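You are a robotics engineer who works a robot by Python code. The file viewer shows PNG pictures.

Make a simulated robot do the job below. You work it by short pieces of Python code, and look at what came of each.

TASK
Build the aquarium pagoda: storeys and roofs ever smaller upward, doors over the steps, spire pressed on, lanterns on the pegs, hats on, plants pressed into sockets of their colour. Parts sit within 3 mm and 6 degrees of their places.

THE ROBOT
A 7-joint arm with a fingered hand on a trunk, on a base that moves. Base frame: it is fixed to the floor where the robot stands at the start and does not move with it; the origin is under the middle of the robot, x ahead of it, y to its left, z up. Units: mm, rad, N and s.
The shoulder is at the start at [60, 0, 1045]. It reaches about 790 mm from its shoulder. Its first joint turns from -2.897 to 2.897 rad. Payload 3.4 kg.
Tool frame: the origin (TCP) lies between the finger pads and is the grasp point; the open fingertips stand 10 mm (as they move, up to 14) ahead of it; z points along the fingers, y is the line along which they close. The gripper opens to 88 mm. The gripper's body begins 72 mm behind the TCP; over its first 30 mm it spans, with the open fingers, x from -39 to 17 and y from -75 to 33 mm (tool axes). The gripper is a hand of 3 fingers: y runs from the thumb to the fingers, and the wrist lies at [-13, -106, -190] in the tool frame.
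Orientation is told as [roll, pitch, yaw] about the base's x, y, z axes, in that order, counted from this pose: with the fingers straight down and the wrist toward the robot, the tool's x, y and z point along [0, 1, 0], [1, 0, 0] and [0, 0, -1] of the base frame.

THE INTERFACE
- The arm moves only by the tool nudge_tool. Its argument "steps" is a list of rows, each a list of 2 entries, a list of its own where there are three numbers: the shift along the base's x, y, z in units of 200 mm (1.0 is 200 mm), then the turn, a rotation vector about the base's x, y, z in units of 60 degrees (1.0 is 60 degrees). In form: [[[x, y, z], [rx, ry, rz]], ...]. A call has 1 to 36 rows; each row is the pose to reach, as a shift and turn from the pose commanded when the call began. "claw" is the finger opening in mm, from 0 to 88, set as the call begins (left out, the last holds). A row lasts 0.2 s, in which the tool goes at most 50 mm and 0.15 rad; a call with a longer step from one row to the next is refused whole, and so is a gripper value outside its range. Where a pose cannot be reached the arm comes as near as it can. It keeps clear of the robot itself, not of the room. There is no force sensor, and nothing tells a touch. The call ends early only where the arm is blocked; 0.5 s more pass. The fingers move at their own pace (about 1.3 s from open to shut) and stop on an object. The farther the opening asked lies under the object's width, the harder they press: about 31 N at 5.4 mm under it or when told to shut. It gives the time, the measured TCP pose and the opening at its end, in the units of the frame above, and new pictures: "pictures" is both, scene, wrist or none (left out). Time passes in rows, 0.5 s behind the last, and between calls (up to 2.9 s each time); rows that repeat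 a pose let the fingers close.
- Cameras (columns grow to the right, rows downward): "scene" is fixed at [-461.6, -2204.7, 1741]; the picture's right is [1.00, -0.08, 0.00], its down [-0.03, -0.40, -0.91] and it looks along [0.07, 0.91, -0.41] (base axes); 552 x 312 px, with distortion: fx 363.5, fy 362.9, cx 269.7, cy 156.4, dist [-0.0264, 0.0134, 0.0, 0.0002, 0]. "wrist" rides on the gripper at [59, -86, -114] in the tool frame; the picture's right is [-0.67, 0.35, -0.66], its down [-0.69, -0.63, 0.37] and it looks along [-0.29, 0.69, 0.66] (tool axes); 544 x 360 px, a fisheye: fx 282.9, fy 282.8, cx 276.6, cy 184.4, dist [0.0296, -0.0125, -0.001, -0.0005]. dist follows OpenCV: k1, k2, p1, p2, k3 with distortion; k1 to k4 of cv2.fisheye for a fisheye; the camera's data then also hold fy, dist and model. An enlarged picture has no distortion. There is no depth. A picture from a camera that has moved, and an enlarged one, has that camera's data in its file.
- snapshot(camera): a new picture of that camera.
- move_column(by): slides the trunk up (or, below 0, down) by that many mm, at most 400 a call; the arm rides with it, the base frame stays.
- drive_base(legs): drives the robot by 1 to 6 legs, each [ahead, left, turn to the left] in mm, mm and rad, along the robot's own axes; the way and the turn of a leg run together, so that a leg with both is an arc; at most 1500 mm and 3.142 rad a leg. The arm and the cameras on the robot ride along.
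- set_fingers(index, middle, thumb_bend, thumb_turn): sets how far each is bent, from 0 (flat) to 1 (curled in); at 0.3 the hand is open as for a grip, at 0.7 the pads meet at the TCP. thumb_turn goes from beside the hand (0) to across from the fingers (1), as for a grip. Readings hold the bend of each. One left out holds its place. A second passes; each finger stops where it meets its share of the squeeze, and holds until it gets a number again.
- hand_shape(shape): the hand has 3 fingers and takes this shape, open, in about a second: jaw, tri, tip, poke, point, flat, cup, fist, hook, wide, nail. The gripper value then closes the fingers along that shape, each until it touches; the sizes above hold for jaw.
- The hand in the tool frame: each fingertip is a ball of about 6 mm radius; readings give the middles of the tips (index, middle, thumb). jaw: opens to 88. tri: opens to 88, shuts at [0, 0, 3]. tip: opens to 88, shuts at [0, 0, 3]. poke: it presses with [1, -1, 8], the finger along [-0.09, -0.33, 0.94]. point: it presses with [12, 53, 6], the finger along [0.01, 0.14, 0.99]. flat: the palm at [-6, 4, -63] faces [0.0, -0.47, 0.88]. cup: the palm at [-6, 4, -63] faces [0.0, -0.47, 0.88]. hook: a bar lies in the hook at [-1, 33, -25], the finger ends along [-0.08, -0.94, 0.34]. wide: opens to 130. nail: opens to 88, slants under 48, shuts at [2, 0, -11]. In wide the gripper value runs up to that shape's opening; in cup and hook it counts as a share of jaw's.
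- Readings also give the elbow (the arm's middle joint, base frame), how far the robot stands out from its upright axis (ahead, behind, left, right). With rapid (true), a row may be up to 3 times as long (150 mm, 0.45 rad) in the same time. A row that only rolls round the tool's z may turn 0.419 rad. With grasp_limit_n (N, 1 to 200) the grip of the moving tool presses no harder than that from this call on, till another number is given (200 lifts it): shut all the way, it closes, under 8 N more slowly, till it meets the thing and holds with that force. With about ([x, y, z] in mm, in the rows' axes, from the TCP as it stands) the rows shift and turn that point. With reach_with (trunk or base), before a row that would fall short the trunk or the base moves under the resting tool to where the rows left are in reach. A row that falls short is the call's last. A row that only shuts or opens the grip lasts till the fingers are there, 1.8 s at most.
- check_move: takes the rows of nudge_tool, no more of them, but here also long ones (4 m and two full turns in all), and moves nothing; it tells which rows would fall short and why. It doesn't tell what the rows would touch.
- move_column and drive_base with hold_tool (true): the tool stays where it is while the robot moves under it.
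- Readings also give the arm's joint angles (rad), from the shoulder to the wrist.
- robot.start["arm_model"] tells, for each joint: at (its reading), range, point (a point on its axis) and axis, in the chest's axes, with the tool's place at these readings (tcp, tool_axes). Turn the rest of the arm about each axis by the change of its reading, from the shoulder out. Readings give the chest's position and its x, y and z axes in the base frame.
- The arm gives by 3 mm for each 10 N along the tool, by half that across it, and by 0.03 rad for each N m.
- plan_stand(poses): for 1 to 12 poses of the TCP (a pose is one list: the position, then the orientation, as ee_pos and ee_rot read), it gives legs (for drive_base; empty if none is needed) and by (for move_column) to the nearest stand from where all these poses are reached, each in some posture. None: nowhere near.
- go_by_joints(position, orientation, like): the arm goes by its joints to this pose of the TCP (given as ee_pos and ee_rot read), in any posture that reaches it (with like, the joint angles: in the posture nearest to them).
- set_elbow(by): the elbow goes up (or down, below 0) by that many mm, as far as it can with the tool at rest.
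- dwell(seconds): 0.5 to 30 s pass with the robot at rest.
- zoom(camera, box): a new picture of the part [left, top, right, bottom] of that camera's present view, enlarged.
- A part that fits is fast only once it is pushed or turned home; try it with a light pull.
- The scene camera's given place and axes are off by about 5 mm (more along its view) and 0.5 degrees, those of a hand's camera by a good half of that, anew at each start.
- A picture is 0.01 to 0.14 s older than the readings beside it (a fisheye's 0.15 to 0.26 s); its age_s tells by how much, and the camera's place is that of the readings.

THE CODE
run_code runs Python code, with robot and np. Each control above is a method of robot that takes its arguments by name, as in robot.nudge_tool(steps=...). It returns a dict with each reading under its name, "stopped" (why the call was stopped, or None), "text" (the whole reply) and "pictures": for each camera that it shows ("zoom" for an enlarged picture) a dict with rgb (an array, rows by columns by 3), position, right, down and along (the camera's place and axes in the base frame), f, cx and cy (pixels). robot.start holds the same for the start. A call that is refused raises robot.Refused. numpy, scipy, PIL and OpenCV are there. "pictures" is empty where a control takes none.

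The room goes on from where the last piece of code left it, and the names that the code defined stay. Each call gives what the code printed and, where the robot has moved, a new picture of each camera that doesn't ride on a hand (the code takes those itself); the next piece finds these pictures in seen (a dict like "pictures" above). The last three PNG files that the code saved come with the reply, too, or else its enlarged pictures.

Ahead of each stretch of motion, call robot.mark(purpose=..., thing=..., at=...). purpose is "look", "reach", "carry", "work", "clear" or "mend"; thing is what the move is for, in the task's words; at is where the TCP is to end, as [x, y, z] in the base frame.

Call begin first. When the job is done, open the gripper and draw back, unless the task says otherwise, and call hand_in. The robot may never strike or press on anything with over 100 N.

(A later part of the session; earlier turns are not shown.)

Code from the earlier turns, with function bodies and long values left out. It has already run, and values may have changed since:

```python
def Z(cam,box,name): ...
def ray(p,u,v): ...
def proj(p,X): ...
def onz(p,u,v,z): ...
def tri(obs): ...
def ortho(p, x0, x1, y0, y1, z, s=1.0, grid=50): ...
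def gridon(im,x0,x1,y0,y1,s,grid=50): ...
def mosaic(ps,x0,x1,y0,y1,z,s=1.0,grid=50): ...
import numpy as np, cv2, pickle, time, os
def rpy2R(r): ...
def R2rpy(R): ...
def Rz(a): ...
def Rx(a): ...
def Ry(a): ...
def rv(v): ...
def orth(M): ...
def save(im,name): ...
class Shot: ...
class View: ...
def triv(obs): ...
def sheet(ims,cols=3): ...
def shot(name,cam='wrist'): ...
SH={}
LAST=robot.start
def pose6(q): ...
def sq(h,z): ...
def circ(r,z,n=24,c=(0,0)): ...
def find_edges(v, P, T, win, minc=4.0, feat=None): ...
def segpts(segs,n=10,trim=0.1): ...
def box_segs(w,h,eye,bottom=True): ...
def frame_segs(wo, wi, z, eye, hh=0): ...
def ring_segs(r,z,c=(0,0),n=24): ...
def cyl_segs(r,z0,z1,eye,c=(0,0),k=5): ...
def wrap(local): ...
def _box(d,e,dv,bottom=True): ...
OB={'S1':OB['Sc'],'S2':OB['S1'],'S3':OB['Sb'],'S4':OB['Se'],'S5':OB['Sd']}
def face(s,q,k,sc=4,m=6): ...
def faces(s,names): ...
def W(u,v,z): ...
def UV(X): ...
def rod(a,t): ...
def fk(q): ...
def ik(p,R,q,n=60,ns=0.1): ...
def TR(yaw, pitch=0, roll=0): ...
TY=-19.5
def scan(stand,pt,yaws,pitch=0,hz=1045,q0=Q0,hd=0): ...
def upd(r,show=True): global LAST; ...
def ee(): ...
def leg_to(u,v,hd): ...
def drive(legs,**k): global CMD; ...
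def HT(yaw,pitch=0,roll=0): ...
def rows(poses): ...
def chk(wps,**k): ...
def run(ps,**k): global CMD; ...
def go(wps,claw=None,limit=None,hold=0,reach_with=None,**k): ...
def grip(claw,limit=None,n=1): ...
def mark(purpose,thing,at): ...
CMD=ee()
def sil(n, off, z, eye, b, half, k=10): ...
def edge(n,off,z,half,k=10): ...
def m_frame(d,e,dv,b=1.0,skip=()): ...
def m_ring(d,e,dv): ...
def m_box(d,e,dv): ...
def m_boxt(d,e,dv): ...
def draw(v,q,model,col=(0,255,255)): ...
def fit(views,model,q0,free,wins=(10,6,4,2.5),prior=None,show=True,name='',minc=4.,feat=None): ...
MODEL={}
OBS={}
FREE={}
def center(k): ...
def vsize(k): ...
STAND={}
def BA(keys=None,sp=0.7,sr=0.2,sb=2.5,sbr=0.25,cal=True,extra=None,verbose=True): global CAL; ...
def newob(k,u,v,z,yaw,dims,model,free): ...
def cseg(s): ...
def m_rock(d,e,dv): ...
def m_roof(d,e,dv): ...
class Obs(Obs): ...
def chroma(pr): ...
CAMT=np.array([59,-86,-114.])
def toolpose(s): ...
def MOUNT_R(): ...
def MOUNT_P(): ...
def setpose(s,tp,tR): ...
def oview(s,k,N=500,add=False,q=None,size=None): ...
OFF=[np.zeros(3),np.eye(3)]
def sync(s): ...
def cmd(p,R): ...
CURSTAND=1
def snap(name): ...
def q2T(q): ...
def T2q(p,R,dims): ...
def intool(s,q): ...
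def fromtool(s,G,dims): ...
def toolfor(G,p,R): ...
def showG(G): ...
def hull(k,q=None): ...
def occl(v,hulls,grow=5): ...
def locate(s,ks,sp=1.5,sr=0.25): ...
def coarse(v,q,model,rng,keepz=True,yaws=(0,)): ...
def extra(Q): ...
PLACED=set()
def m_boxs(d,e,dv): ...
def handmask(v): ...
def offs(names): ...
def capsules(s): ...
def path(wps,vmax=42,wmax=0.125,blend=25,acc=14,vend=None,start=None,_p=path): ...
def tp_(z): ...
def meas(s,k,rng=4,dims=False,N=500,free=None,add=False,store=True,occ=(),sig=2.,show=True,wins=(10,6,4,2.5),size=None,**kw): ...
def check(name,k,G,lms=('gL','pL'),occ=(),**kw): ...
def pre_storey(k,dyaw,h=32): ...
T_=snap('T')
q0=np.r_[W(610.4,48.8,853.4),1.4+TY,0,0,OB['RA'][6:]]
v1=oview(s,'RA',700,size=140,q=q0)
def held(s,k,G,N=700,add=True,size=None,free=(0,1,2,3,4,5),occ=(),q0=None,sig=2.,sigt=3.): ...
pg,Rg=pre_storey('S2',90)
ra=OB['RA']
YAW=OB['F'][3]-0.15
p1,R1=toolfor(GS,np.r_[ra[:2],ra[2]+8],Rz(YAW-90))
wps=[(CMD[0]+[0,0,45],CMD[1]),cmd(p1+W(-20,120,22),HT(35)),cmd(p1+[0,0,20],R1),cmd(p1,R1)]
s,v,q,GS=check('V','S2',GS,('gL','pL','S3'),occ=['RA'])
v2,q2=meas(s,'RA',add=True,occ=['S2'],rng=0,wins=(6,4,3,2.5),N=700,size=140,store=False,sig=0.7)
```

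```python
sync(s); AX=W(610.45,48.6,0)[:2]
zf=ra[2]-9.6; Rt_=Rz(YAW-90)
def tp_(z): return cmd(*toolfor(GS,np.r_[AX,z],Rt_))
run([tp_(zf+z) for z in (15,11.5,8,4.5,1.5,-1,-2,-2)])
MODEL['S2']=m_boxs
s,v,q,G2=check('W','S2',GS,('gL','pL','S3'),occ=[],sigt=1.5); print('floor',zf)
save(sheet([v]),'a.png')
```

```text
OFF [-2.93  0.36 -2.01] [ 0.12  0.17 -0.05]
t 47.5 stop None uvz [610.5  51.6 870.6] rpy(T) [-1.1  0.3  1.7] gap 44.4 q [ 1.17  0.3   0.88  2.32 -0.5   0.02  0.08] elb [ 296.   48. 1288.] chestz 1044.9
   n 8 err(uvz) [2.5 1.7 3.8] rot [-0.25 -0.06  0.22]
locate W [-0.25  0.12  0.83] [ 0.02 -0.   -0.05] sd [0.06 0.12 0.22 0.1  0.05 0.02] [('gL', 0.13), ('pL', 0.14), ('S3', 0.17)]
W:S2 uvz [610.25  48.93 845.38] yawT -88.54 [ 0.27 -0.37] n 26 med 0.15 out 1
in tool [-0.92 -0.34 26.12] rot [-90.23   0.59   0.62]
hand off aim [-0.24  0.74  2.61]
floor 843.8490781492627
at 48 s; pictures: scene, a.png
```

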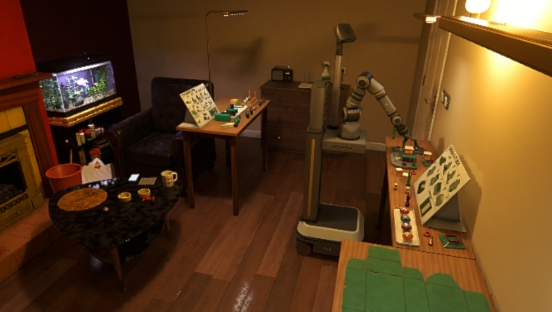

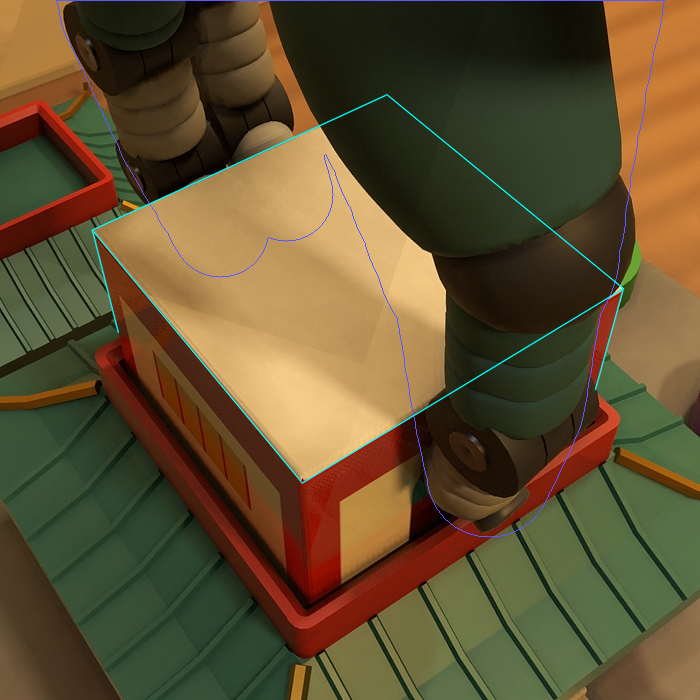

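```python
def release(claw,up):
    p=(CMD[0]+[0,0,up],CMD[1]); run([p,p,p,p],claw=float(claw))
    if abs(LAST['finger_gap']-claw)>4: grip(claw)
mark('clear','second storey',CMD[0]+[0,0,40])
release(72,2.5)
s,v,q,G2=check('W2','S2',None,('gL','pL','S3'),q0=OB['S2'].copy()*[1,1,1,1,0,0,1,1],free=(0,1,2,3)); PLACED.add('S2')
v2,q=meas(s,'RB',add=True); 
OFF[0]=W(-1.0,-0.3,-1.0); OFF[1]=np.eye(3)
def pre_roof(k,dyaw=0):
    q=OB[k]; Rg=HT(q[3]-TY+dyaw); return q[:3]+[0,0,-1]+Rg@[1,0,0],Rg
OB['RB'][:4]=np.r_[W(710,259.2,803.7),-2.3+TY]
pg,Rg=pre_roof('RB')
mark('reach','second roof',pg)
wps=[(CMD[0]+[0,0,32],CMD[1]),cmd(pg+[0,0,85]-W(15,45,0),Rg),cmd(pg+[0,0,30],Rg)]
chk(wps,blend=15); go(wps,blend=15,hold=1,claw=72)
X_=snap('X'); v3,q=meas(X_,'RB',add=True,rng=5,N=700); showG(intool(X_,q))
X_.add(center('S3'),90)
save(sheet([v,v3]),'a.png'); save(sheet(faces(X_,['S3'])+[X_.full['rgb']]),'b.png')
```

```text
t 48.9 stop None uvz [608.9  48.8 869. ] rpy(T) [-0.9  0.5  1.6] gap 71.7 q [ 1.18  0.31  0.89  2.33 -0.5   0.02  0.08] elb [ 290.   49. 1286.] chestz 1045.6
   n 4 err(uvz) [ 0.9 -1.2 -0.3] rot [-0.02  0.12  0.04]
locate W2 [ 0.6  -1.32  0.19] [-0.03  0.08 -0.06] sd [0.06 0.11 0.22 0.1  0.05 0.02] [('gL', 0.14), ('pL', 0.12), ('S3', 0.16)]
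W2:S2 uvz [608.95  49.02 845.82] yawT -88.88 [ 0. -0.] n 23 med 0.19 out 1
in tool [-0.06 -0.45 23.98] rot [-90.56   0.54   0.92]
hand off aim [-1.31 -0.1  -1.56]
W2:RB uvz [710.47 259.58 804.  ] yawT -2.20 [ 0.    0.   53.56 48.6   9.6  95.49 20.    8.8 ] n 99 med 0.26 out 0
10 rows: every row is in reach
fingertips at the last pose, as now bent (base frame): [[797.0, -3.0, 829.0], [792.0, -16.0, 829.0], [716.0, 24.0, 830.0]]
t 51.2 stop None uvz [710.5 259.8 830.9] rpy(T) [ 0.2  0.  -2.4] gap 71.8 q [-0.21  0.6   0.1   1.87 -1.37  0.26  1.61] elb [ 399.  172. 1241.] chestz 1044.7
   n 11 err(uvz) [ 1.5 -0.1 -0.8] rot [ 0.23 -0.01 -0.09]
X:RB uvz [710.77 260.06 803.49] yawT -2.35 [ 0.    0.   53.56 48.6   9.6  95.49 20.    8.8 ] n 52 med 0.19 out 1
in tool [ 0.14 -0.06 28.17] rot [-0.01 -0.18 -0.02]
at 51 s; pictures: scene, a.png, b.png
```

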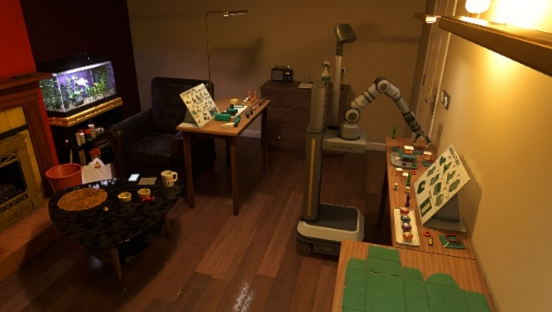

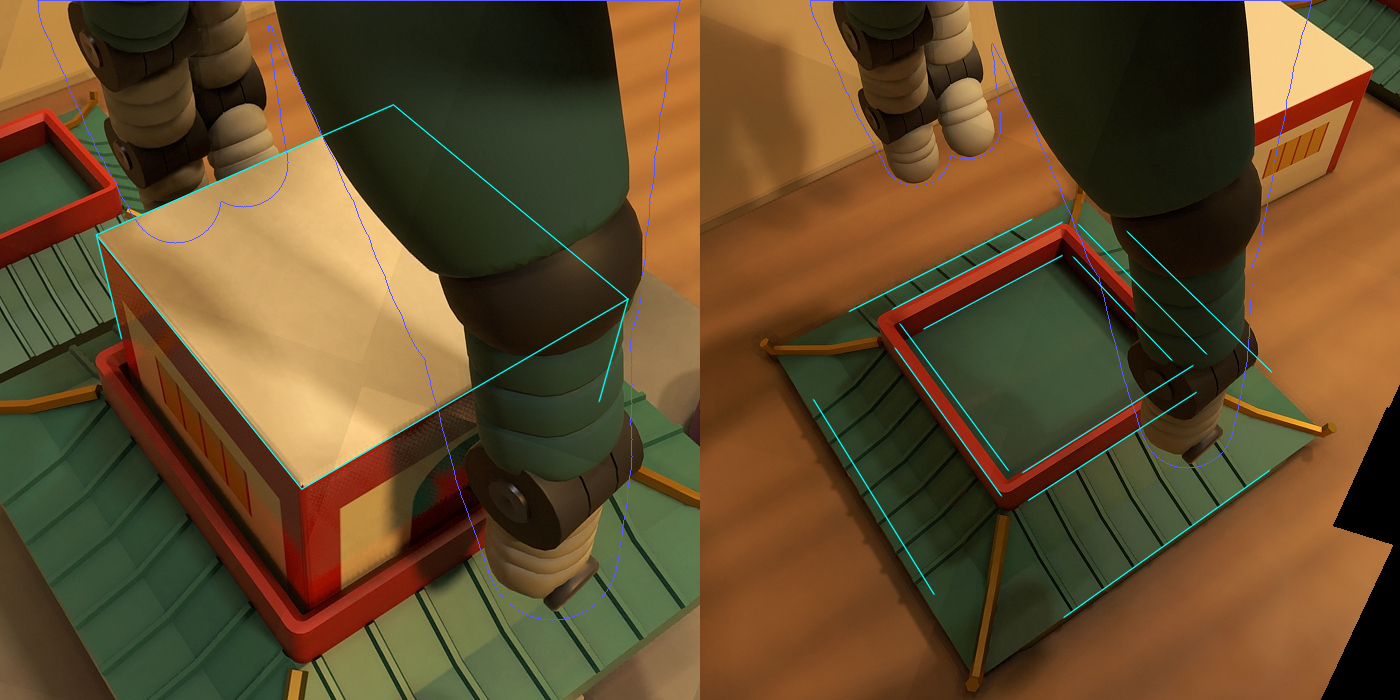

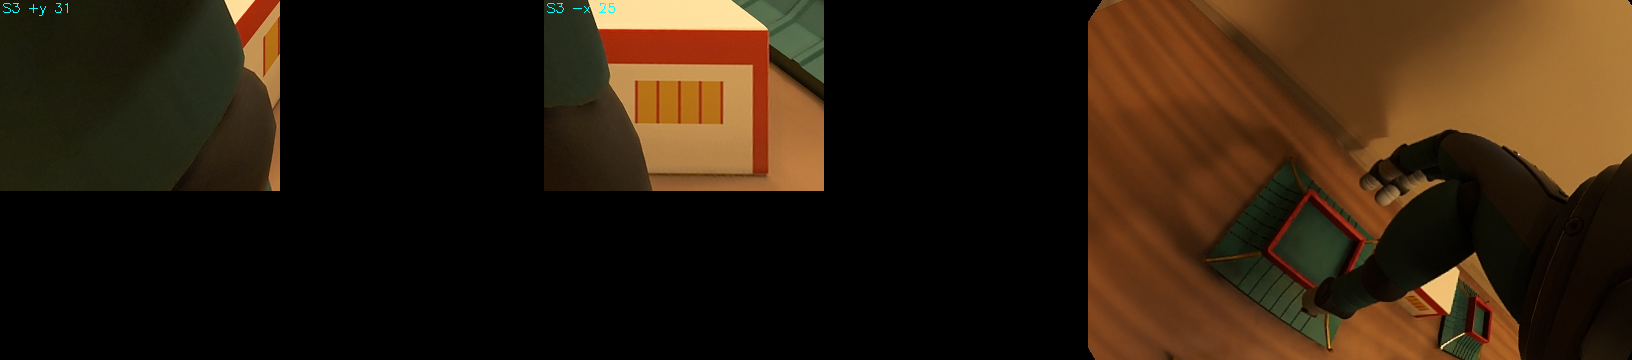

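```python
class Obs(Obs):
    def __init__(o,v,q,model,win,minc=4.,feat=None):
        super().__init__(v,q,model,win,minc,feat)
        p,R=pose6(q); P,T=segpts(o.segs); a=v.proj(P@R.T+p); H,Wd=v.im.shape[:2]
        ins=(a[:,0]>4)&(a[:,0]<Wd-5)&(a[:,1]>4)&(a[:,1]<H-5)
        if hasattr(v,'mask'): ins&=~v.mask[a[:,1].astype(int).clip(0,H-1),a[:,0].astype(int).clip(0,Wd-1)]
        o.nvis=int(ins.sum())
```

```text
at 51 s; pictures: none, as the robot has not moved
```

```python
def mfit(v,model,q0,free,rng=6,sig=2.,sigt=3.,name='',dd=(0,1.5,-1.5),show=True,yaws=(0,)):
    d=q0[:3]-v.s.pose()[0]; d/=np.linalg.norm(d); best=None
    st=[(q0,(4,3,2.5)),(q0,(8,6,4,2.5)),(q0,(16,10,6,4,2.5))]
    if rng:
        for r_ in (rng/2,rng):
            qc=coarse(v,q0,model,r_,yaws=yaws)
            for x in (dd if 2 in free else (0,)):
                qq=qc.copy(); qq[:3]+=d*x; st.append((qq,(8,6,4,2.5)))
    for qq,ws in st:
        try: q,O=fit([v],model,qq,list(free),wins=ws,show=False,prior=lambda x:np.r_[(x[:3]-qq[:3])@d/sig,(x[:3]-qq[:3])/(3*sig),(x[4:6]-q0[4:6])/sigt])
        except Exception as ex: continue
        r=O[0].res(q); sc=np.exp(-(r/0.8)**2).sum()
        if best is None or sc>best[0]+0.5: best=(sc,q,O,r)
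    sc,q,O,r=best; v.obs=O[0]; v.good=(abs(r)<1.2).sum()/max(1,O[0].nvis)
    if show:
        draw(v,q,model); print(name,'uvz',UV(q).round(2),'yawT %.2f'%(q[3]-TY),q[4:6].round(2),q[6:].round(2) if max(free)>5 else '','inl %d/%d'%((abs(r)<1.2).sum(),O[0].nvis),'med %.2f'%np.median(abs(r)))
    elif v.good<0.6: print('POOR',name,round(v.good,2))
    return q
def meas(s,k,rng=5,dims=False,N=500,free=None,add=False,store=True,occ=(),sig=2.,show=True,size=None,**kw):
    v=oview(s,k,N,add,size=size); occl(v,[h for o in occ for h in hull(o)])
    fr=free or [i for i in FREE[k] if (i!=2 if dims else i<6)]
    q=mfit(v,MODEL[k],OB[k].copy(),fr,rng,sig,name=s.name+':'+k,show=show,dd=(0,),**kw)
    if store: OBS[(s.name,k)]=v.obs
    return v,q
def held(s,k,G,N=700,add=True,size=None,free=(0,1,2,3,4,5),occ=(),q0=None,sig=2.,sigt=3.,rng=5):
    if q0 is None: q0=fromtool(s,G,OB[k][6:])
    v=oview(s,k,N,add=add,q=q0,size=size or vsize(k)*0.85); occl(v,[h for o in occ for h in hull(o)])
    q=mfit(v,MODEL[k],q0,free,rng,sig,sigt,name=s.name+':'+k)
    OB[k]=q; G2=intool(s,q); showG(G2); return v,q,G2
v3,q=meas(X_,'RB',rng=8,N=700); showG(intool(X_,q))
v4,_=meas(X_,'S3',rng=8,N=500,store=False); v5,_=meas(X_,'RC',rng=8,N=500,add=True,store=False)
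save(sheet([v3,v4]),'a.png')
ims=[]
for n in ('K','N','T','U'): ims+=faces(SH[n],['S3'])
save(sheet(ims,5),'b.png')
```

```text
X:RB uvz [710.88 261.98 803.51] yawT -2.36 [0. 0.]  inl 51/88 med 0.43
in tool [ 2.06 -0.03 28.15] rot [-0.02 -0.18 -0.02]
X:S3 uvz [746.52 160.27 778.42] yawT -4.70 [0. 0.]  inl 21/25 med 0.17
X:RC uvz [750.71  60.99 802.83] yawT 2.00 [0. 0.]  inl 97/108 med 0.22
at 51 s; pictures: a.png, b.png
```

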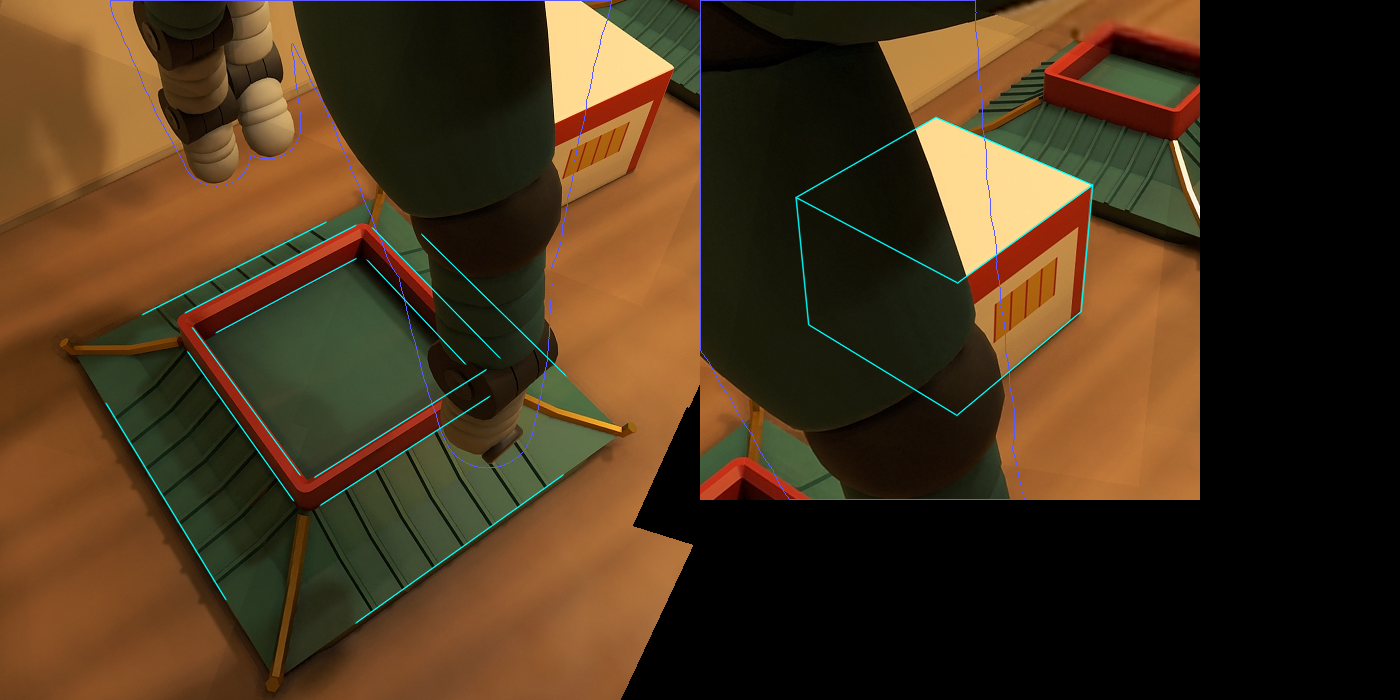

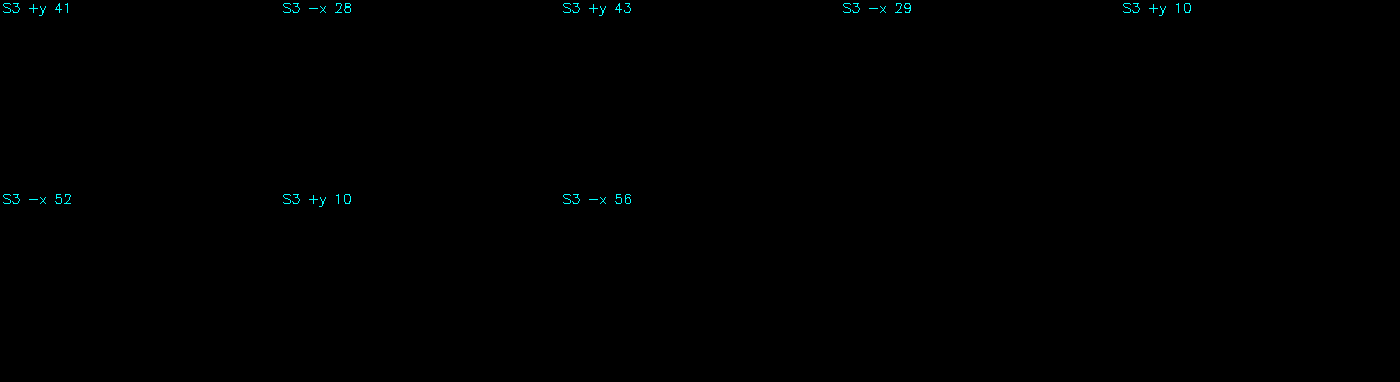

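```python
OB['RB']=q; OB['RB'][6:]=[53.85,48.1,9.6,96.05,20,8.8]
v3,q=meas(X_,'RB',rng=4,N=700); showG(intool(X_,q)); OB['RB']=q
sync(X_); pg,Rg=pre_roof('RB')
go([cmd(pg,Rg)],vmax=15,acc=10,hold=1)
s=snap('Y'); v,q,G=held(s,'RB',None,q0=OB['RB'].copy(),free=(0,1,2,3))
if np.linalg.norm((G[0]-[-1,0,-1])*[0.5,0.5,1])<1.5:
    grip(0,limit=15)
    s=snap('Y2'); v,q,GS=held(s,'RB',G)
s.add(center('S3'),90)
save(sheet([v,s.full['rgb']]),'a.png'); save(sheet(faces(s,['S3'])),'b.png')
```

```text
X:RB uvz [711.31 261.62 802.68] yawT -2.31 [0. 0.]  inl 80/89 med 0.24
in tool [ 1.72  0.41 28.98] rot [ 0.03 -0.18 -0.02]
OFF [-1.79  0.07  0.04] [-0.18 -0.01  0.04]
t 52.4 stop None uvz [710.4 262.9 802.4] rpy(T) [-0.3 -0.2 -2.4] gap 71.8 q [-0.3   0.68  0.01  1.85 -1.58  0.22  1.87] elb [ 411.  186. 1228.] chestz 1044.7
   n 5 err(uvz) [0.8 0.2 0.7] rot [-0.12 -0.15 -0.12]
Y:RB uvz [710.08 260.36 800.17] yawT -2.01 [0. 0.]  inl 74/79 med 0.30
in tool [-2.64 -0.17  0.86] rot [0.2  0.32 0.07]
at 52 s; pictures: scene, a.png, b.png
```

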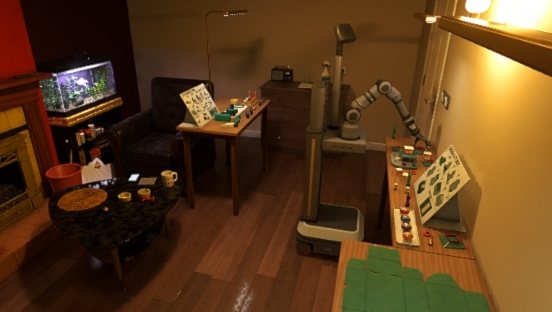

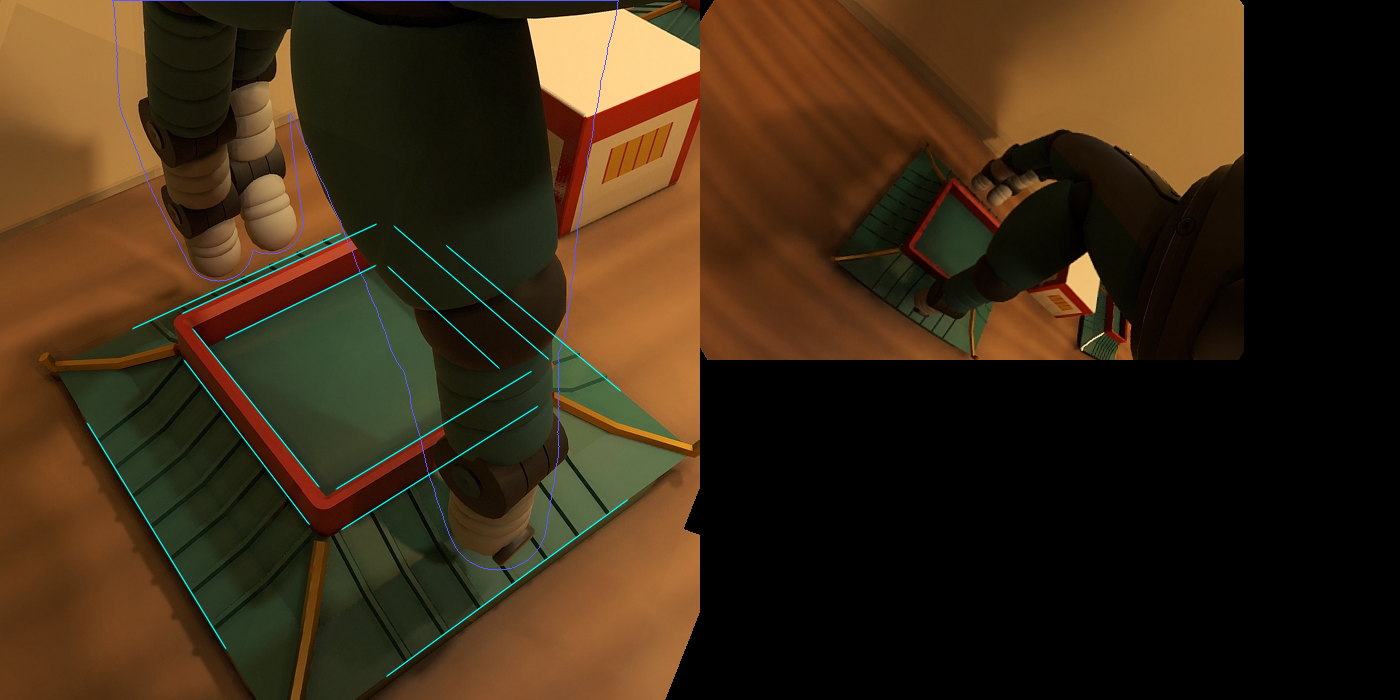

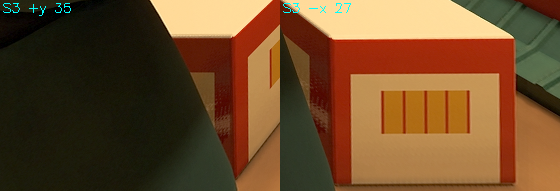

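```python
upd(robot.dwell(seconds=0.5))
s=snap('Y1'); v,q,G=held(s,'RB',None,q0=OB['RB'].copy(),free=(0,1,2,3)); print(s.p0,SH['Y'].p0)
save(v.out,'a.png')
```

```text
t 52.9 stop None uvz [710.4 263.  802.4] rpy(T) [-0.3 -0.1 -2.1] gap 71.8 q [-0.31  0.68  0.01  1.85 -1.58  0.22  1.87] elb [ 409.  188. 1226.] chestz 1044.7
Y1:RB uvz [710.02 260.59 802.2 ] yawT -2.11 [0. 0.]  inl 74/77 med 0.30
in tool [-2.58 -0.22 -1.12] rot [0.09 0.34 0.1 ]
[700.   97.7 915. ] [700.   97.5 915. ]
at 53 s; pictures: scene, a.png
```

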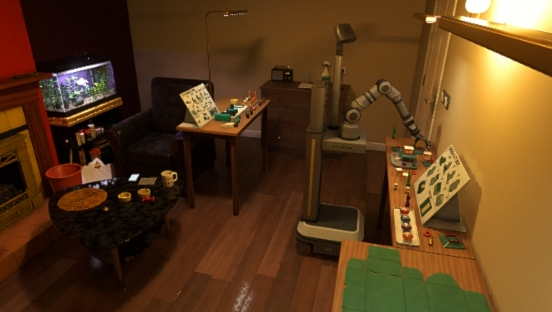

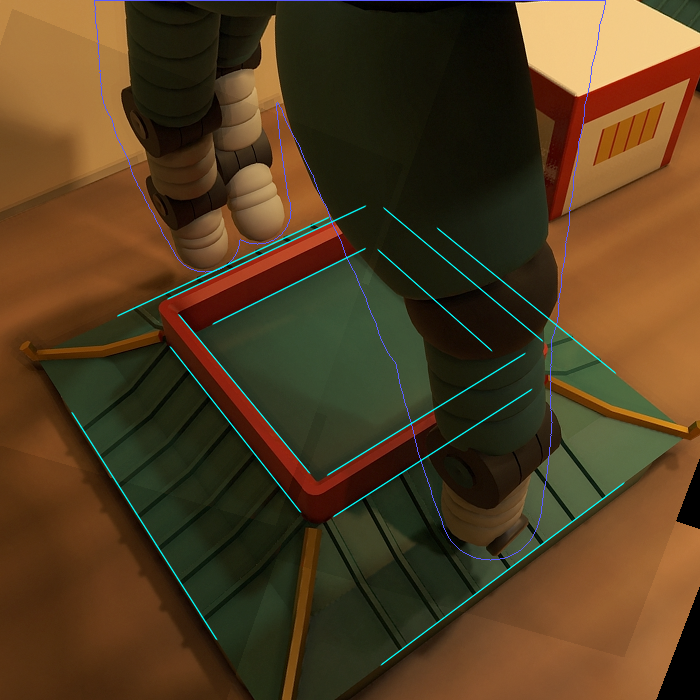

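```python
def snap(name,wait=True):
    if wait: upd(robot.dwell(seconds=0.5),show=False)
    s=shot(name); STAND[name]=CURSTAND; s.cmd=CMD; return s
def close_at(pose,limit=15,claw=0.):
    r=run([pose,pose,pose],claw=float(claw),grasp_limit_n=float(limit)); r=run([pose],claw=float(claw)); print('   tips',r['fingertips'])
OB['RB']=q; sync(s)
def pre_roof(k,dyaw=0):
    q=OB[k]; Rg=HT(q[3]-TY+dyaw); return q[:3]+[0,0,-1]+Rg@[0.3,0,0],Rg
pg,Rg=pre_roof('RB')
run([cmd(pg,Rg)]); grip(0,limit=15)
s=snap('Y2',wait=False); v,q,GS=held(s,'RB',None,q0=OB['RB'].copy())
save(v.out,'a.png')
```

```text
OFF [-0.79 -0.47  0.65] [ 0.17  0.07 -0.07]
t 53.6 stop None uvz [710.3 259.7 801.8] rpy(T) [ 0.1 -0.1 -2.2] gap 71.8 q [-0.3   0.67  0.    1.86 -1.6   0.21  1.89] elb [ 406.  189. 1226.] chestz 1044.7
   n 1 err(uvz) [ 1.  -0.7 -0.1] rot [-0.05 -0.13 -0.03]
t 56.1 stop None uvz [710.3 259.6 802.3] rpy(T) [ 0.1 -0.1 -2.3] gap 48.1 q [-0.3   0.67  0.    1.86 -1.62  0.21  1.91] elb [ 408.  188. 1227.] chestz 1044.7
   n 1 err(uvz) [ 1.  -0.8  0.4] rot [-0.06 -0.19 -0.09]
   tips [[4.8, 29.3, 3.3], [-8.5, 30.2, 3.1], [0.4, -30.6, 3.0]] bend [0.49, 0.48, 0.48, 1.0]
Y2:RB uvz [710.93 259.96 803.6 ] yawT -2.29 [0.36 0.27]  inl 55/58 med 0.14
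in tool [-0.07  0.73 -0.61] rot [-0.19  0.3   0.53]
at 56 s; pictures: scene, a.png
```

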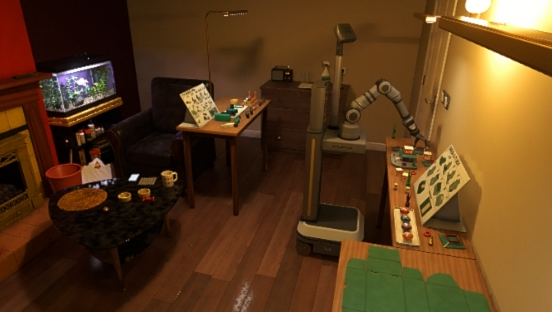

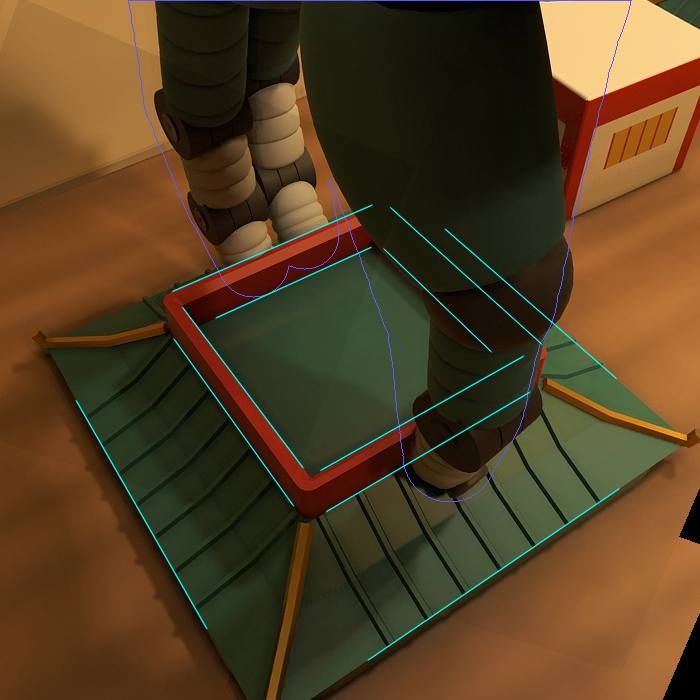

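```python
for k in [k for k in OBS if k[1] in('RB','S2')]: OBS.pop(k)
sW=SH['W2']; q0=OB['S2'].copy(); q0[2]=845.1
v,qS=meas(sW,'S2',free=[0,1,2,3],rng=2,store=False,N=700)
qS=mfit(v,m_boxs,q0,[0,1,3],rng=2); OB['S2']=qS
AX=W(609.9,48.7,0)[:2]; zt=845.1+36+20; Rt_=Rz(YAW-0.2)
OFF[0]=W(-1.5,0,-1.0); OFF[1]=np.eye(3)
def tp_(z): return cmd(*toolfor(GS,np.r_[AX,z],Rt_))
mark('carry','second roof',tp_(zt)[0])
wps=[(CMD[0]+[0,0,60],CMD[1]),(tp_(zt+24)[0]+W(35,75,0),tp_(0)[1]),tp_(zt+22),tp_(zt+8)]
chk(wps,blend=18); go(wps,blend=18)
s,v,q,GS=check('Z','RB',GS,('gL','pL','S3'),occ=['RA','S2'])
s.add(center('S3'),90)
save(sheet([v,s.full['rgb']]),'a.png')
```

```text
W2:S2 uvz [608.97  49.   845.81] yawT -88.87 [ 0. -0.]  inl 22/23 med 0.13
 uvz [609.44  48.8  845.1 ] yawT -88.71 [ 0. -0.]  inl 19/23 med 0.20
11 rows: every row is in reach
fingertips at the last pose, as now bent (base frame): [[619.0, -161.0, 905.0], [616.0, -175.0, 905.0], [560.0, -147.0, 905.0]]
t 58.8 stop None uvz [608.6  49.4 907.4] rpy(T) [-0.3 -0.5  1.3] gap 47.6 q [ 1.6   0.25  1.31  2.32 -0.11  0.13 -0.29] elb [ 260.   56. 1294.] chestz 1044.7
   n 11 err(uvz) [ 0.9  0.6 -0.1] rot [-0.05  0.07 -0.07]
locate Z [ 0.28 -0.61 -0.28] [-0.04  0.05  0.04] sd [0.08 0.18 0.24 0.1  0.06 0.02] [('gL', 0.22), ('pL', 0.13), ('S3', 0.16)]
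Z:RB uvz [609.14  48.15 908.18] yawT 1.12 [1.59 0.03]  inl 59/61 med 0.17
in tool [-0.47  0.83 -0.21] rot [-0.3   1.83  0.43]
hand off aim [-0.87 -0.15 -0.52]
at 59 s; pictures: scene, a.png
```

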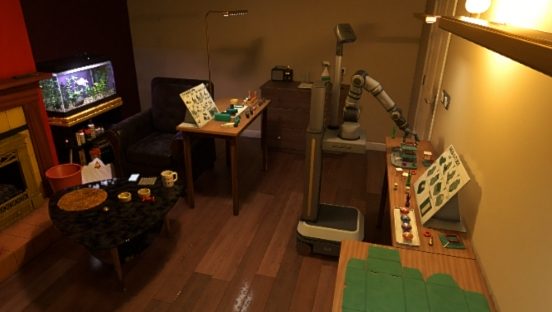

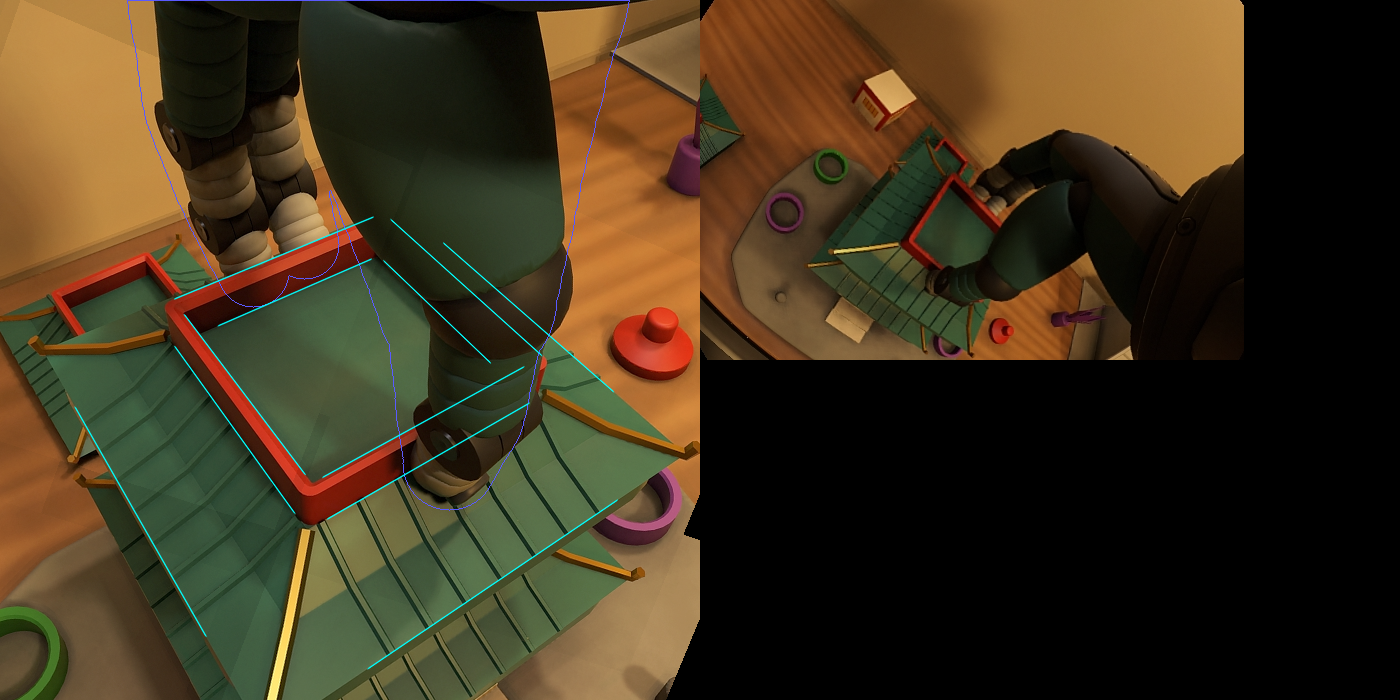

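```python
sync(s)
run([tp_(zt+z) for z in (6,4.5,2.5,0.5,-1.5,-2.5)])
s,v,q,G2=check('Z1','RB',GS,('gL','pL','S3'),occ=['RA','S2']); print('seat',zt)
save(v.out,'a.png')
```

```text
OFF [-0.63  0.15 -0.48] [-0.05 -0.13 -0.  ]
t 60.7 stop None uvz [609.7  49.3 899.7] rpy(T) [-1.9 -0.5  1.3] gap 46.7 q [ 1.45  0.23  1.17  2.33 -0.14  0.09 -0.25] elb [ 268.   64. 1296.] chestz 1044.3
   n 6 err(uvz) [ 1.3 -0.   1.8] rot [-0.06  0.03 -0.23]
locate Z1 [-0.01 -0.79  0.17] [-0.03 -0.01 -0.01] sd [0.07 0.17 0.23 0.1  0.06 0.02] [('gL', 0.14), ('pL', 0.11), ('S3', 0.17)]
Z1:RB uvz [610.22  48.11 901.19] yawT 1.34 [ 0.16 -0.06]  inl 58/61 med 0.15
in tool [-0.8   0.64 -0.9 ] rot [0.02 2.11 0.48]
hand off aim [ 0.52 -0.29  1.89]
seat 901.1
at 61 s; pictures: scene, a.png
```

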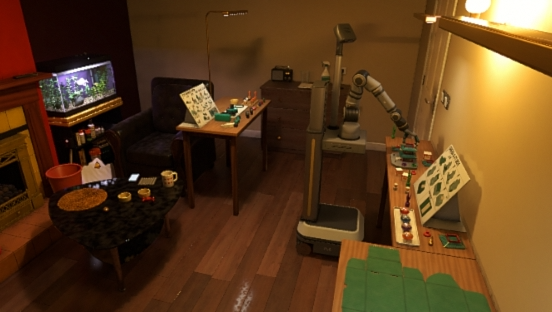

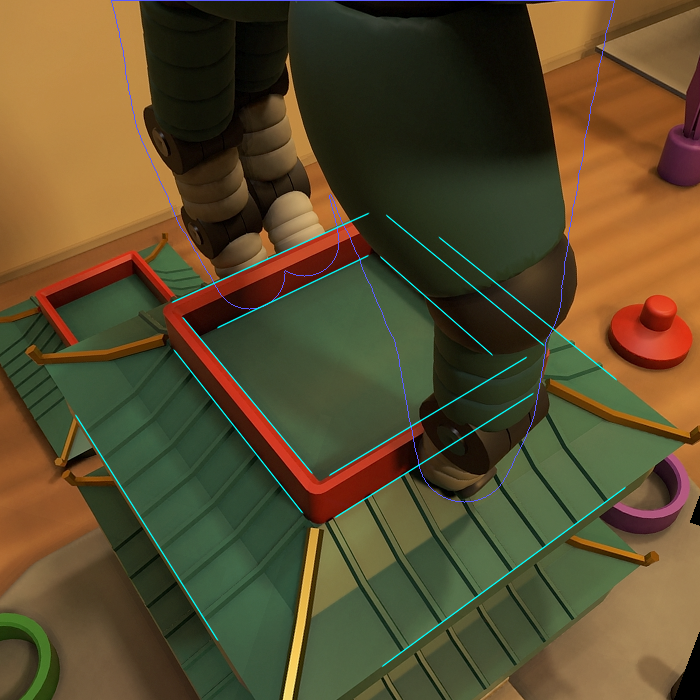

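```python
mark('clear','second roof',CMD[0]+[0,0,30])
release(66,2.0)
q0=OB['RB'].copy(); q0[4:6]=0
s,v,q,G2=check('Z2','RB',None,('gL','pL','S3'),q0=q0,free=(0,1,2,3),occ=['RA','S2']); PLACED.add('RB')
lib10=r'''
from scipy.spatial import cKDTree
def hand_spheres(tips=None):
    class _S: pass
    o=_S(); o.rd={'fingertips':LAST['fingertips'] if tips is None else tips}
    C=[(c,r-1.5,'finger') for c,r in capsules(o)]
    w=np.array([-13,-106,-190.]); a=np.array([0,0.601,0.799])
    for d,r in ((0,46),(30,37),(55,37),(75,35),(85,33)): C.append((w+a*d,r,'wrist'))
    e1=np.array([1,0,0.]); e2=np.cross(a,e1)
    for t in np.linspace(0,2*np.pi,16,endpoint=False):
        for d in (92,103): C.append((w+a*d+27*(np.cos(t)*e1+np.sin(t)*e2),8,'flange'))
    for x in np.linspace(0,1,5):
        for dx in (-9,9): C.append((np.array([-11,-35,-98.])*(1-x)+np.array([-2,20,-70.])*x+[dx,0,0],16-4*x,'palm'))
    C.append((CAMT-np.array([-0.29,0.69,0.66])*13,22,'cam')); C.append((np.array([35,-85,-135.]),15,'cam'))
    return np.array([c for c,r,n in C]),np.array([r for c,r,n in C]),[n for c,r,n in C]
def tips_for(gap): return [[5,gap/2+6,3],[-9,gap/2+6,3],[0,-gap/2-6,3]]
def grid(a,b,c,st=3):
    a,b,c=[np.array(x,float) for x in (a,b,c)]; i=np.linspace(0,1,max(2,int(np.linalg.norm(b-a)/st))); j=np.linspace(0,1,max(2,int(np.linalg.norm(c-a)/st)))
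    return (a+i[:,None,None]*(b-a)+j[None,:,None]*(c-a)).reshape(-1,3)
def cloud(k):
    q=OB[k]; p,R=pose6(q); L=[]
    def ring(h,z):
        S=sq(h,z); return np.concatenate([np.linspace(S[i],S[i-1],max(2,int(h))) for i in range(4)])
    if k[0]=='S':
        for z in np.arange(0,q[7]+.1,q[7]/12): L.append(ring(q[6]/2,z))
        for h in np.arange(2,q[6]/2,3): L.append(ring(h,q[7]))
    elif k[0]=='R':
        for z in (0,-3,-6,-9): L.append(ring(q[6]/2,z))
        for t in np.linspace(0,1,8): L.append(ring(q[6]/2*(1-t)+q[9]/2*t,-9-11*(t**0.8)))
        L.append(ring(q[9]/2-1,-24)); L.append(sq(q[9]/2+2,-13)); L.append(sq(q[9]/2+2,-16))
    return np.concatenate(L)@R.T+p
EXTRA={}
def cylcloud(u,v,z0,z1,r0,r1=None):
    r1=r0 if r1 is None else r1; n=max(2,int((z1-z0)/3))
    return np.concatenate([circ(r0+(r1-r0)*t,z0+(z1-z0)*t,16,(u,v)) for t in np.linspace(0,1,n)]+[circ(r1/2,z1,8,(u,v))])@Rz(TY).T
def clearance(poses,ks,gap=None,heldc=None,verbose=True,tips=None):
    Cc,Rr,Nn=hand_spheres(tips if tips is not None else (None if gap is None else tips_for(gap))); out={}
    if heldc is not None: Cc=np.r_[Cc,heldc]; Rr=np.r_[Rr,np.zeros(len(heldc))]; Nn=Nn+['held']*len(heldc)
    trees={k:cKDTree(EXTRA[k] if k in EXTRA else cloud(k)) for k in ks}
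    for i,(p,R) in enumerate(poses):
        X=Cc@R.T+p; U=X@Rz(TY)
        D={k:t.query(X)[0]-Rr for k,t in trees.items()}; D['wall']=WALL-U[:,0]-Rr; D['table']=np.where(U[:,0]+Rr>485,X[:,2]-Rr-779.5,999)
        for k,d in D.items():
            j=d.argmin()
            if k not in out or d[j]<out[k][0]: out[k]=(round(float(d[j]),1),Nn[j],i)
    if verbose: print('clear:',{k:v for k,v in sorted(out.items(),key=lambda kv:kv[1][0]) if v[0]<45})
    return out
WALL=814
'''
open('lib10.py','w').write(lib10); exec(lib10)
EXTRA['board']=np.concatenate([grid((622,-270,780),(622,-700,780),(805,-270,1030),6),grid((622,-270,780),(622,-700,780),(812,-270,782),8)])@Rz(TY).T
TOWER=['S1','RA','S2','RB']
for dy in (0,90):
    pg,Rg=pre_storey('S3',dy); clearance([(pg,Rg),(pg+[0,0,30],Rg),(pg+[0,0,80],Rg)],TOWER+['RC'],gap=62)
OFF[0]=W(-1.0,0,-0.6); OFF[1]=np.eye(3)
mark('reach','third storey',pg)
wps=[(CMD[0]+[0,0,28],CMD[1]),cmd(W(700,150,932),HT(5)),cmd(W(735,168,890),HT(5))]
clearance(path(wps,blend=12)[2:],TOWER+['RC','S3'],gap=66)
chk(wps,blend=12); go(wps,blend=12,claw=62)
s=snap('AA'); v2,q=meas(s,'S3',add=True,store=False)
save(sheet([v,v2]),'a.png'); save(sheet(faces(s,['S3'])),'b.png')
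```

```text
t 62.8 stop None uvz [609.2  49.5 899.4] rpy(T) [-2.  -0.2  1.4] gap 64.7 q [ 1.46  0.23  1.18  2.33 -0.14  0.1  -0.25] elb [ 268.   65. 1297.] chestz 1044.2
   n 4 err(uvz) [ 0.8  0.2 -0.5] rot [-0.13  0.32 -0.12]
locate Z2 [ 1.56  0.88 -0.43] [0.01 0.09 0.07] sd [0.07 0.17 0.24 0.1  0.06 0.02] [('gL', 0.21), ('pL', 0.13), ('S3', 0.18)]
Z2:RB uvz [609.87  48.22 901.28] yawT 1.42 [0. 0.]  inl 61/64 med 0.15
in tool [-0.98  0.8  -1.18] rot [0.   1.91 0.3 ]
hand off aim [-0.   -0.   -0.31]
clear: {'wall': (12.0, 'finger', 2), 'table': (17.3, 'finger', 0), 'RB': (36.9, 'flange', 0), 'RC': (40.7, 'finger', 0)}
clear: {'table': (17.3, 'finger', 0), 'wall': (17.7, 'wrist', 0), 'RC': (22.5, 'finger', 0), 'RB': (26.9, 'cam', 0), 'S2': (42.1, 'cam', 0)}
clear: {'RB': (18.4, 'finger', 0), 'wall': (23.4, 'finger', 6), 'S2': (37.9, 'finger', 0)}
9 rows: every row is in reach
fingertips at the last pose, as now bent (base frame): [[787.0, -91.0, 887.0], [784.0, -106.0, 887.0], [710.0, -76.0, 888.0]]
t 65.4 stop None uvz [732.9 167.7 888. ] rpy(T) [-0.2  0.3  5.1] gap 63.5 q [ 0.31  0.5   0.41  1.83 -0.64  0.24  0.48] elb [ 380.   98. 1257.] chestz 1044.8
   n 9 err(uvz) [-1.1 -0.3 -1.4] rot [-0.2   0.27  0.06]
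AA:S3 uvz [745.4  159.55 779.08] yawT -4.61 [0. 0.]  inl 40/47 med 0.13
at 66 s; pictures: scene, a.png, b.png
```

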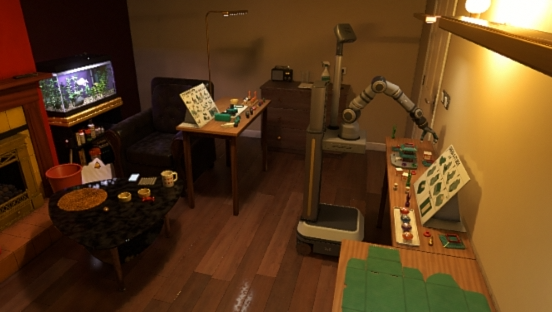

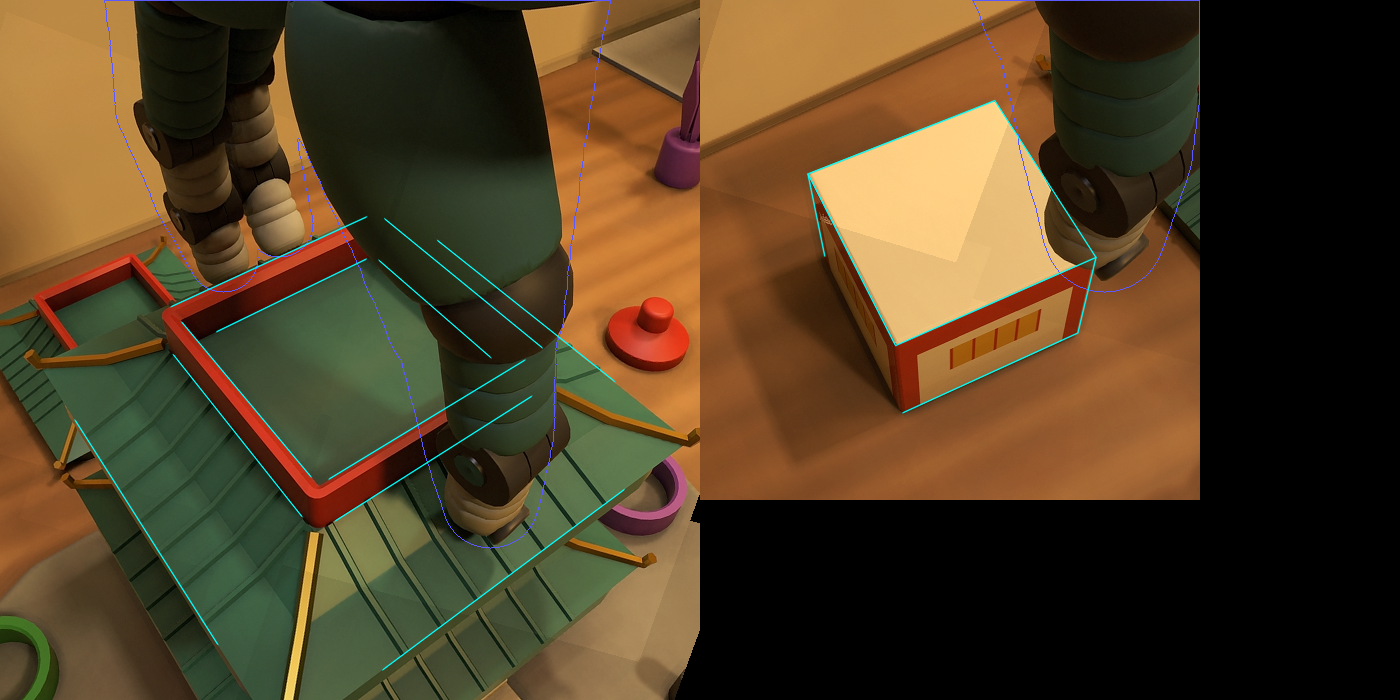

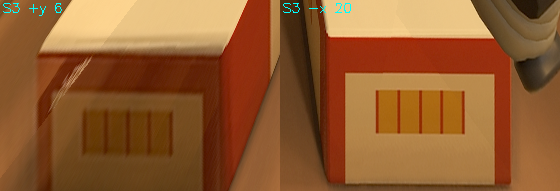

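```python
OB['S3x']=OB['S3'].copy()
q=OB['S3']
for dy,py in ((90,-88.6),(0,-178.6),(0,181.4)):
    pg,Rg=pre_storey('S3',dy); y0=q[3]-TY+dy
    top=W(610,48.5,893+28.5)
    wps=[cmd(pg+[0,0,45],Rg),cmd(pg,Rg),cmd(pg+[0,0,130],Rg),cmd((pg+top)/2*[1,1,0]+[0,0,945],HT((y0+py)/2)),cmd(top+[0,0,22],HT(py)),cmd(top,HT(py))]
    print(dy,py); chk(wps,blend=0)
```

```text
90 -88.6
36 rows: every row is in reach
fingertips at the last pose, as now bent (base frame): [[584.0, -194.0, 917.0], [571.0, -190.0, 918.0], [603.0, -121.0, 919.0]]
0 -178.6
34 rows: every row is in reach
fingertips at the last pose, as now bent (base frame): [[554.0, -151.0, 917.0], [559.0, -137.0, 918.0], [627.0, -169.0, 919.0]]
0 181.4
36 rows: every row is in reach
fingertips at the last pose, as now bent (base frame): [[554.0, -151.0, 917.0], [559.0, -137.0, 918.0], [627.0, -169.0, 919.0]]
at 66 s; pictures: scene
```

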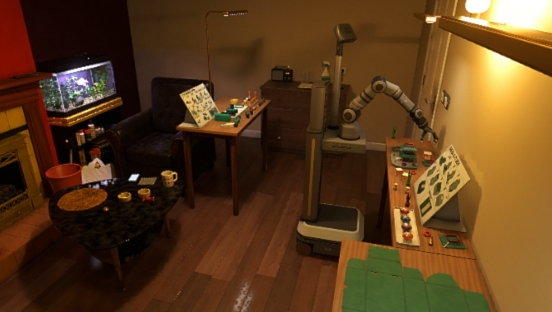

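```python
pg,Rg=pre_storey('S3',90)
wps=[cmd(pg+[0,0,62]-W(3,0,0),HT(78)),cmd(pg+[0,0,30],Rg)]
clearance(path(wps,blend=12),TOWER+['RC','S3'],gap=62)
go(wps,blend=12)
s=snap('AB'); OB['S3'][6:]=[45.15,36.0]; v,q=meas(s,'S3',add=True,store=False); showG(intool(s,q))
save(sheet([v,s.full['rgb']]),'a.png')
```

```text
clear: {'S3': (16.3, 'finger', 14), 'wall': (18.7, 'wrist', 14)}
t 69.3 stop None uvz [745.5 160.1 838.2] rpy(T) [ 0.  -0.2 85.3] gap 63.5 q [ 0.7   1.4   1.25  1.07 -0.62  1.18 -1.37] elb [ 448.  -11. 1080.] chestz 1044.5
   n 15 err(uvz) [0.8 1.6 1. ] rot [ 0.17 -0.01 -0.2 ]
AB:S3 uvz [745.64 159.75 780.11] yawT -4.68 [0. 0.]  inl 42/43 med 0.22
in tool [ 1.11  0.58 57.81] rot [-89.94  -0.17   0.09]
at 70 s; pictures: scene, a.png
```

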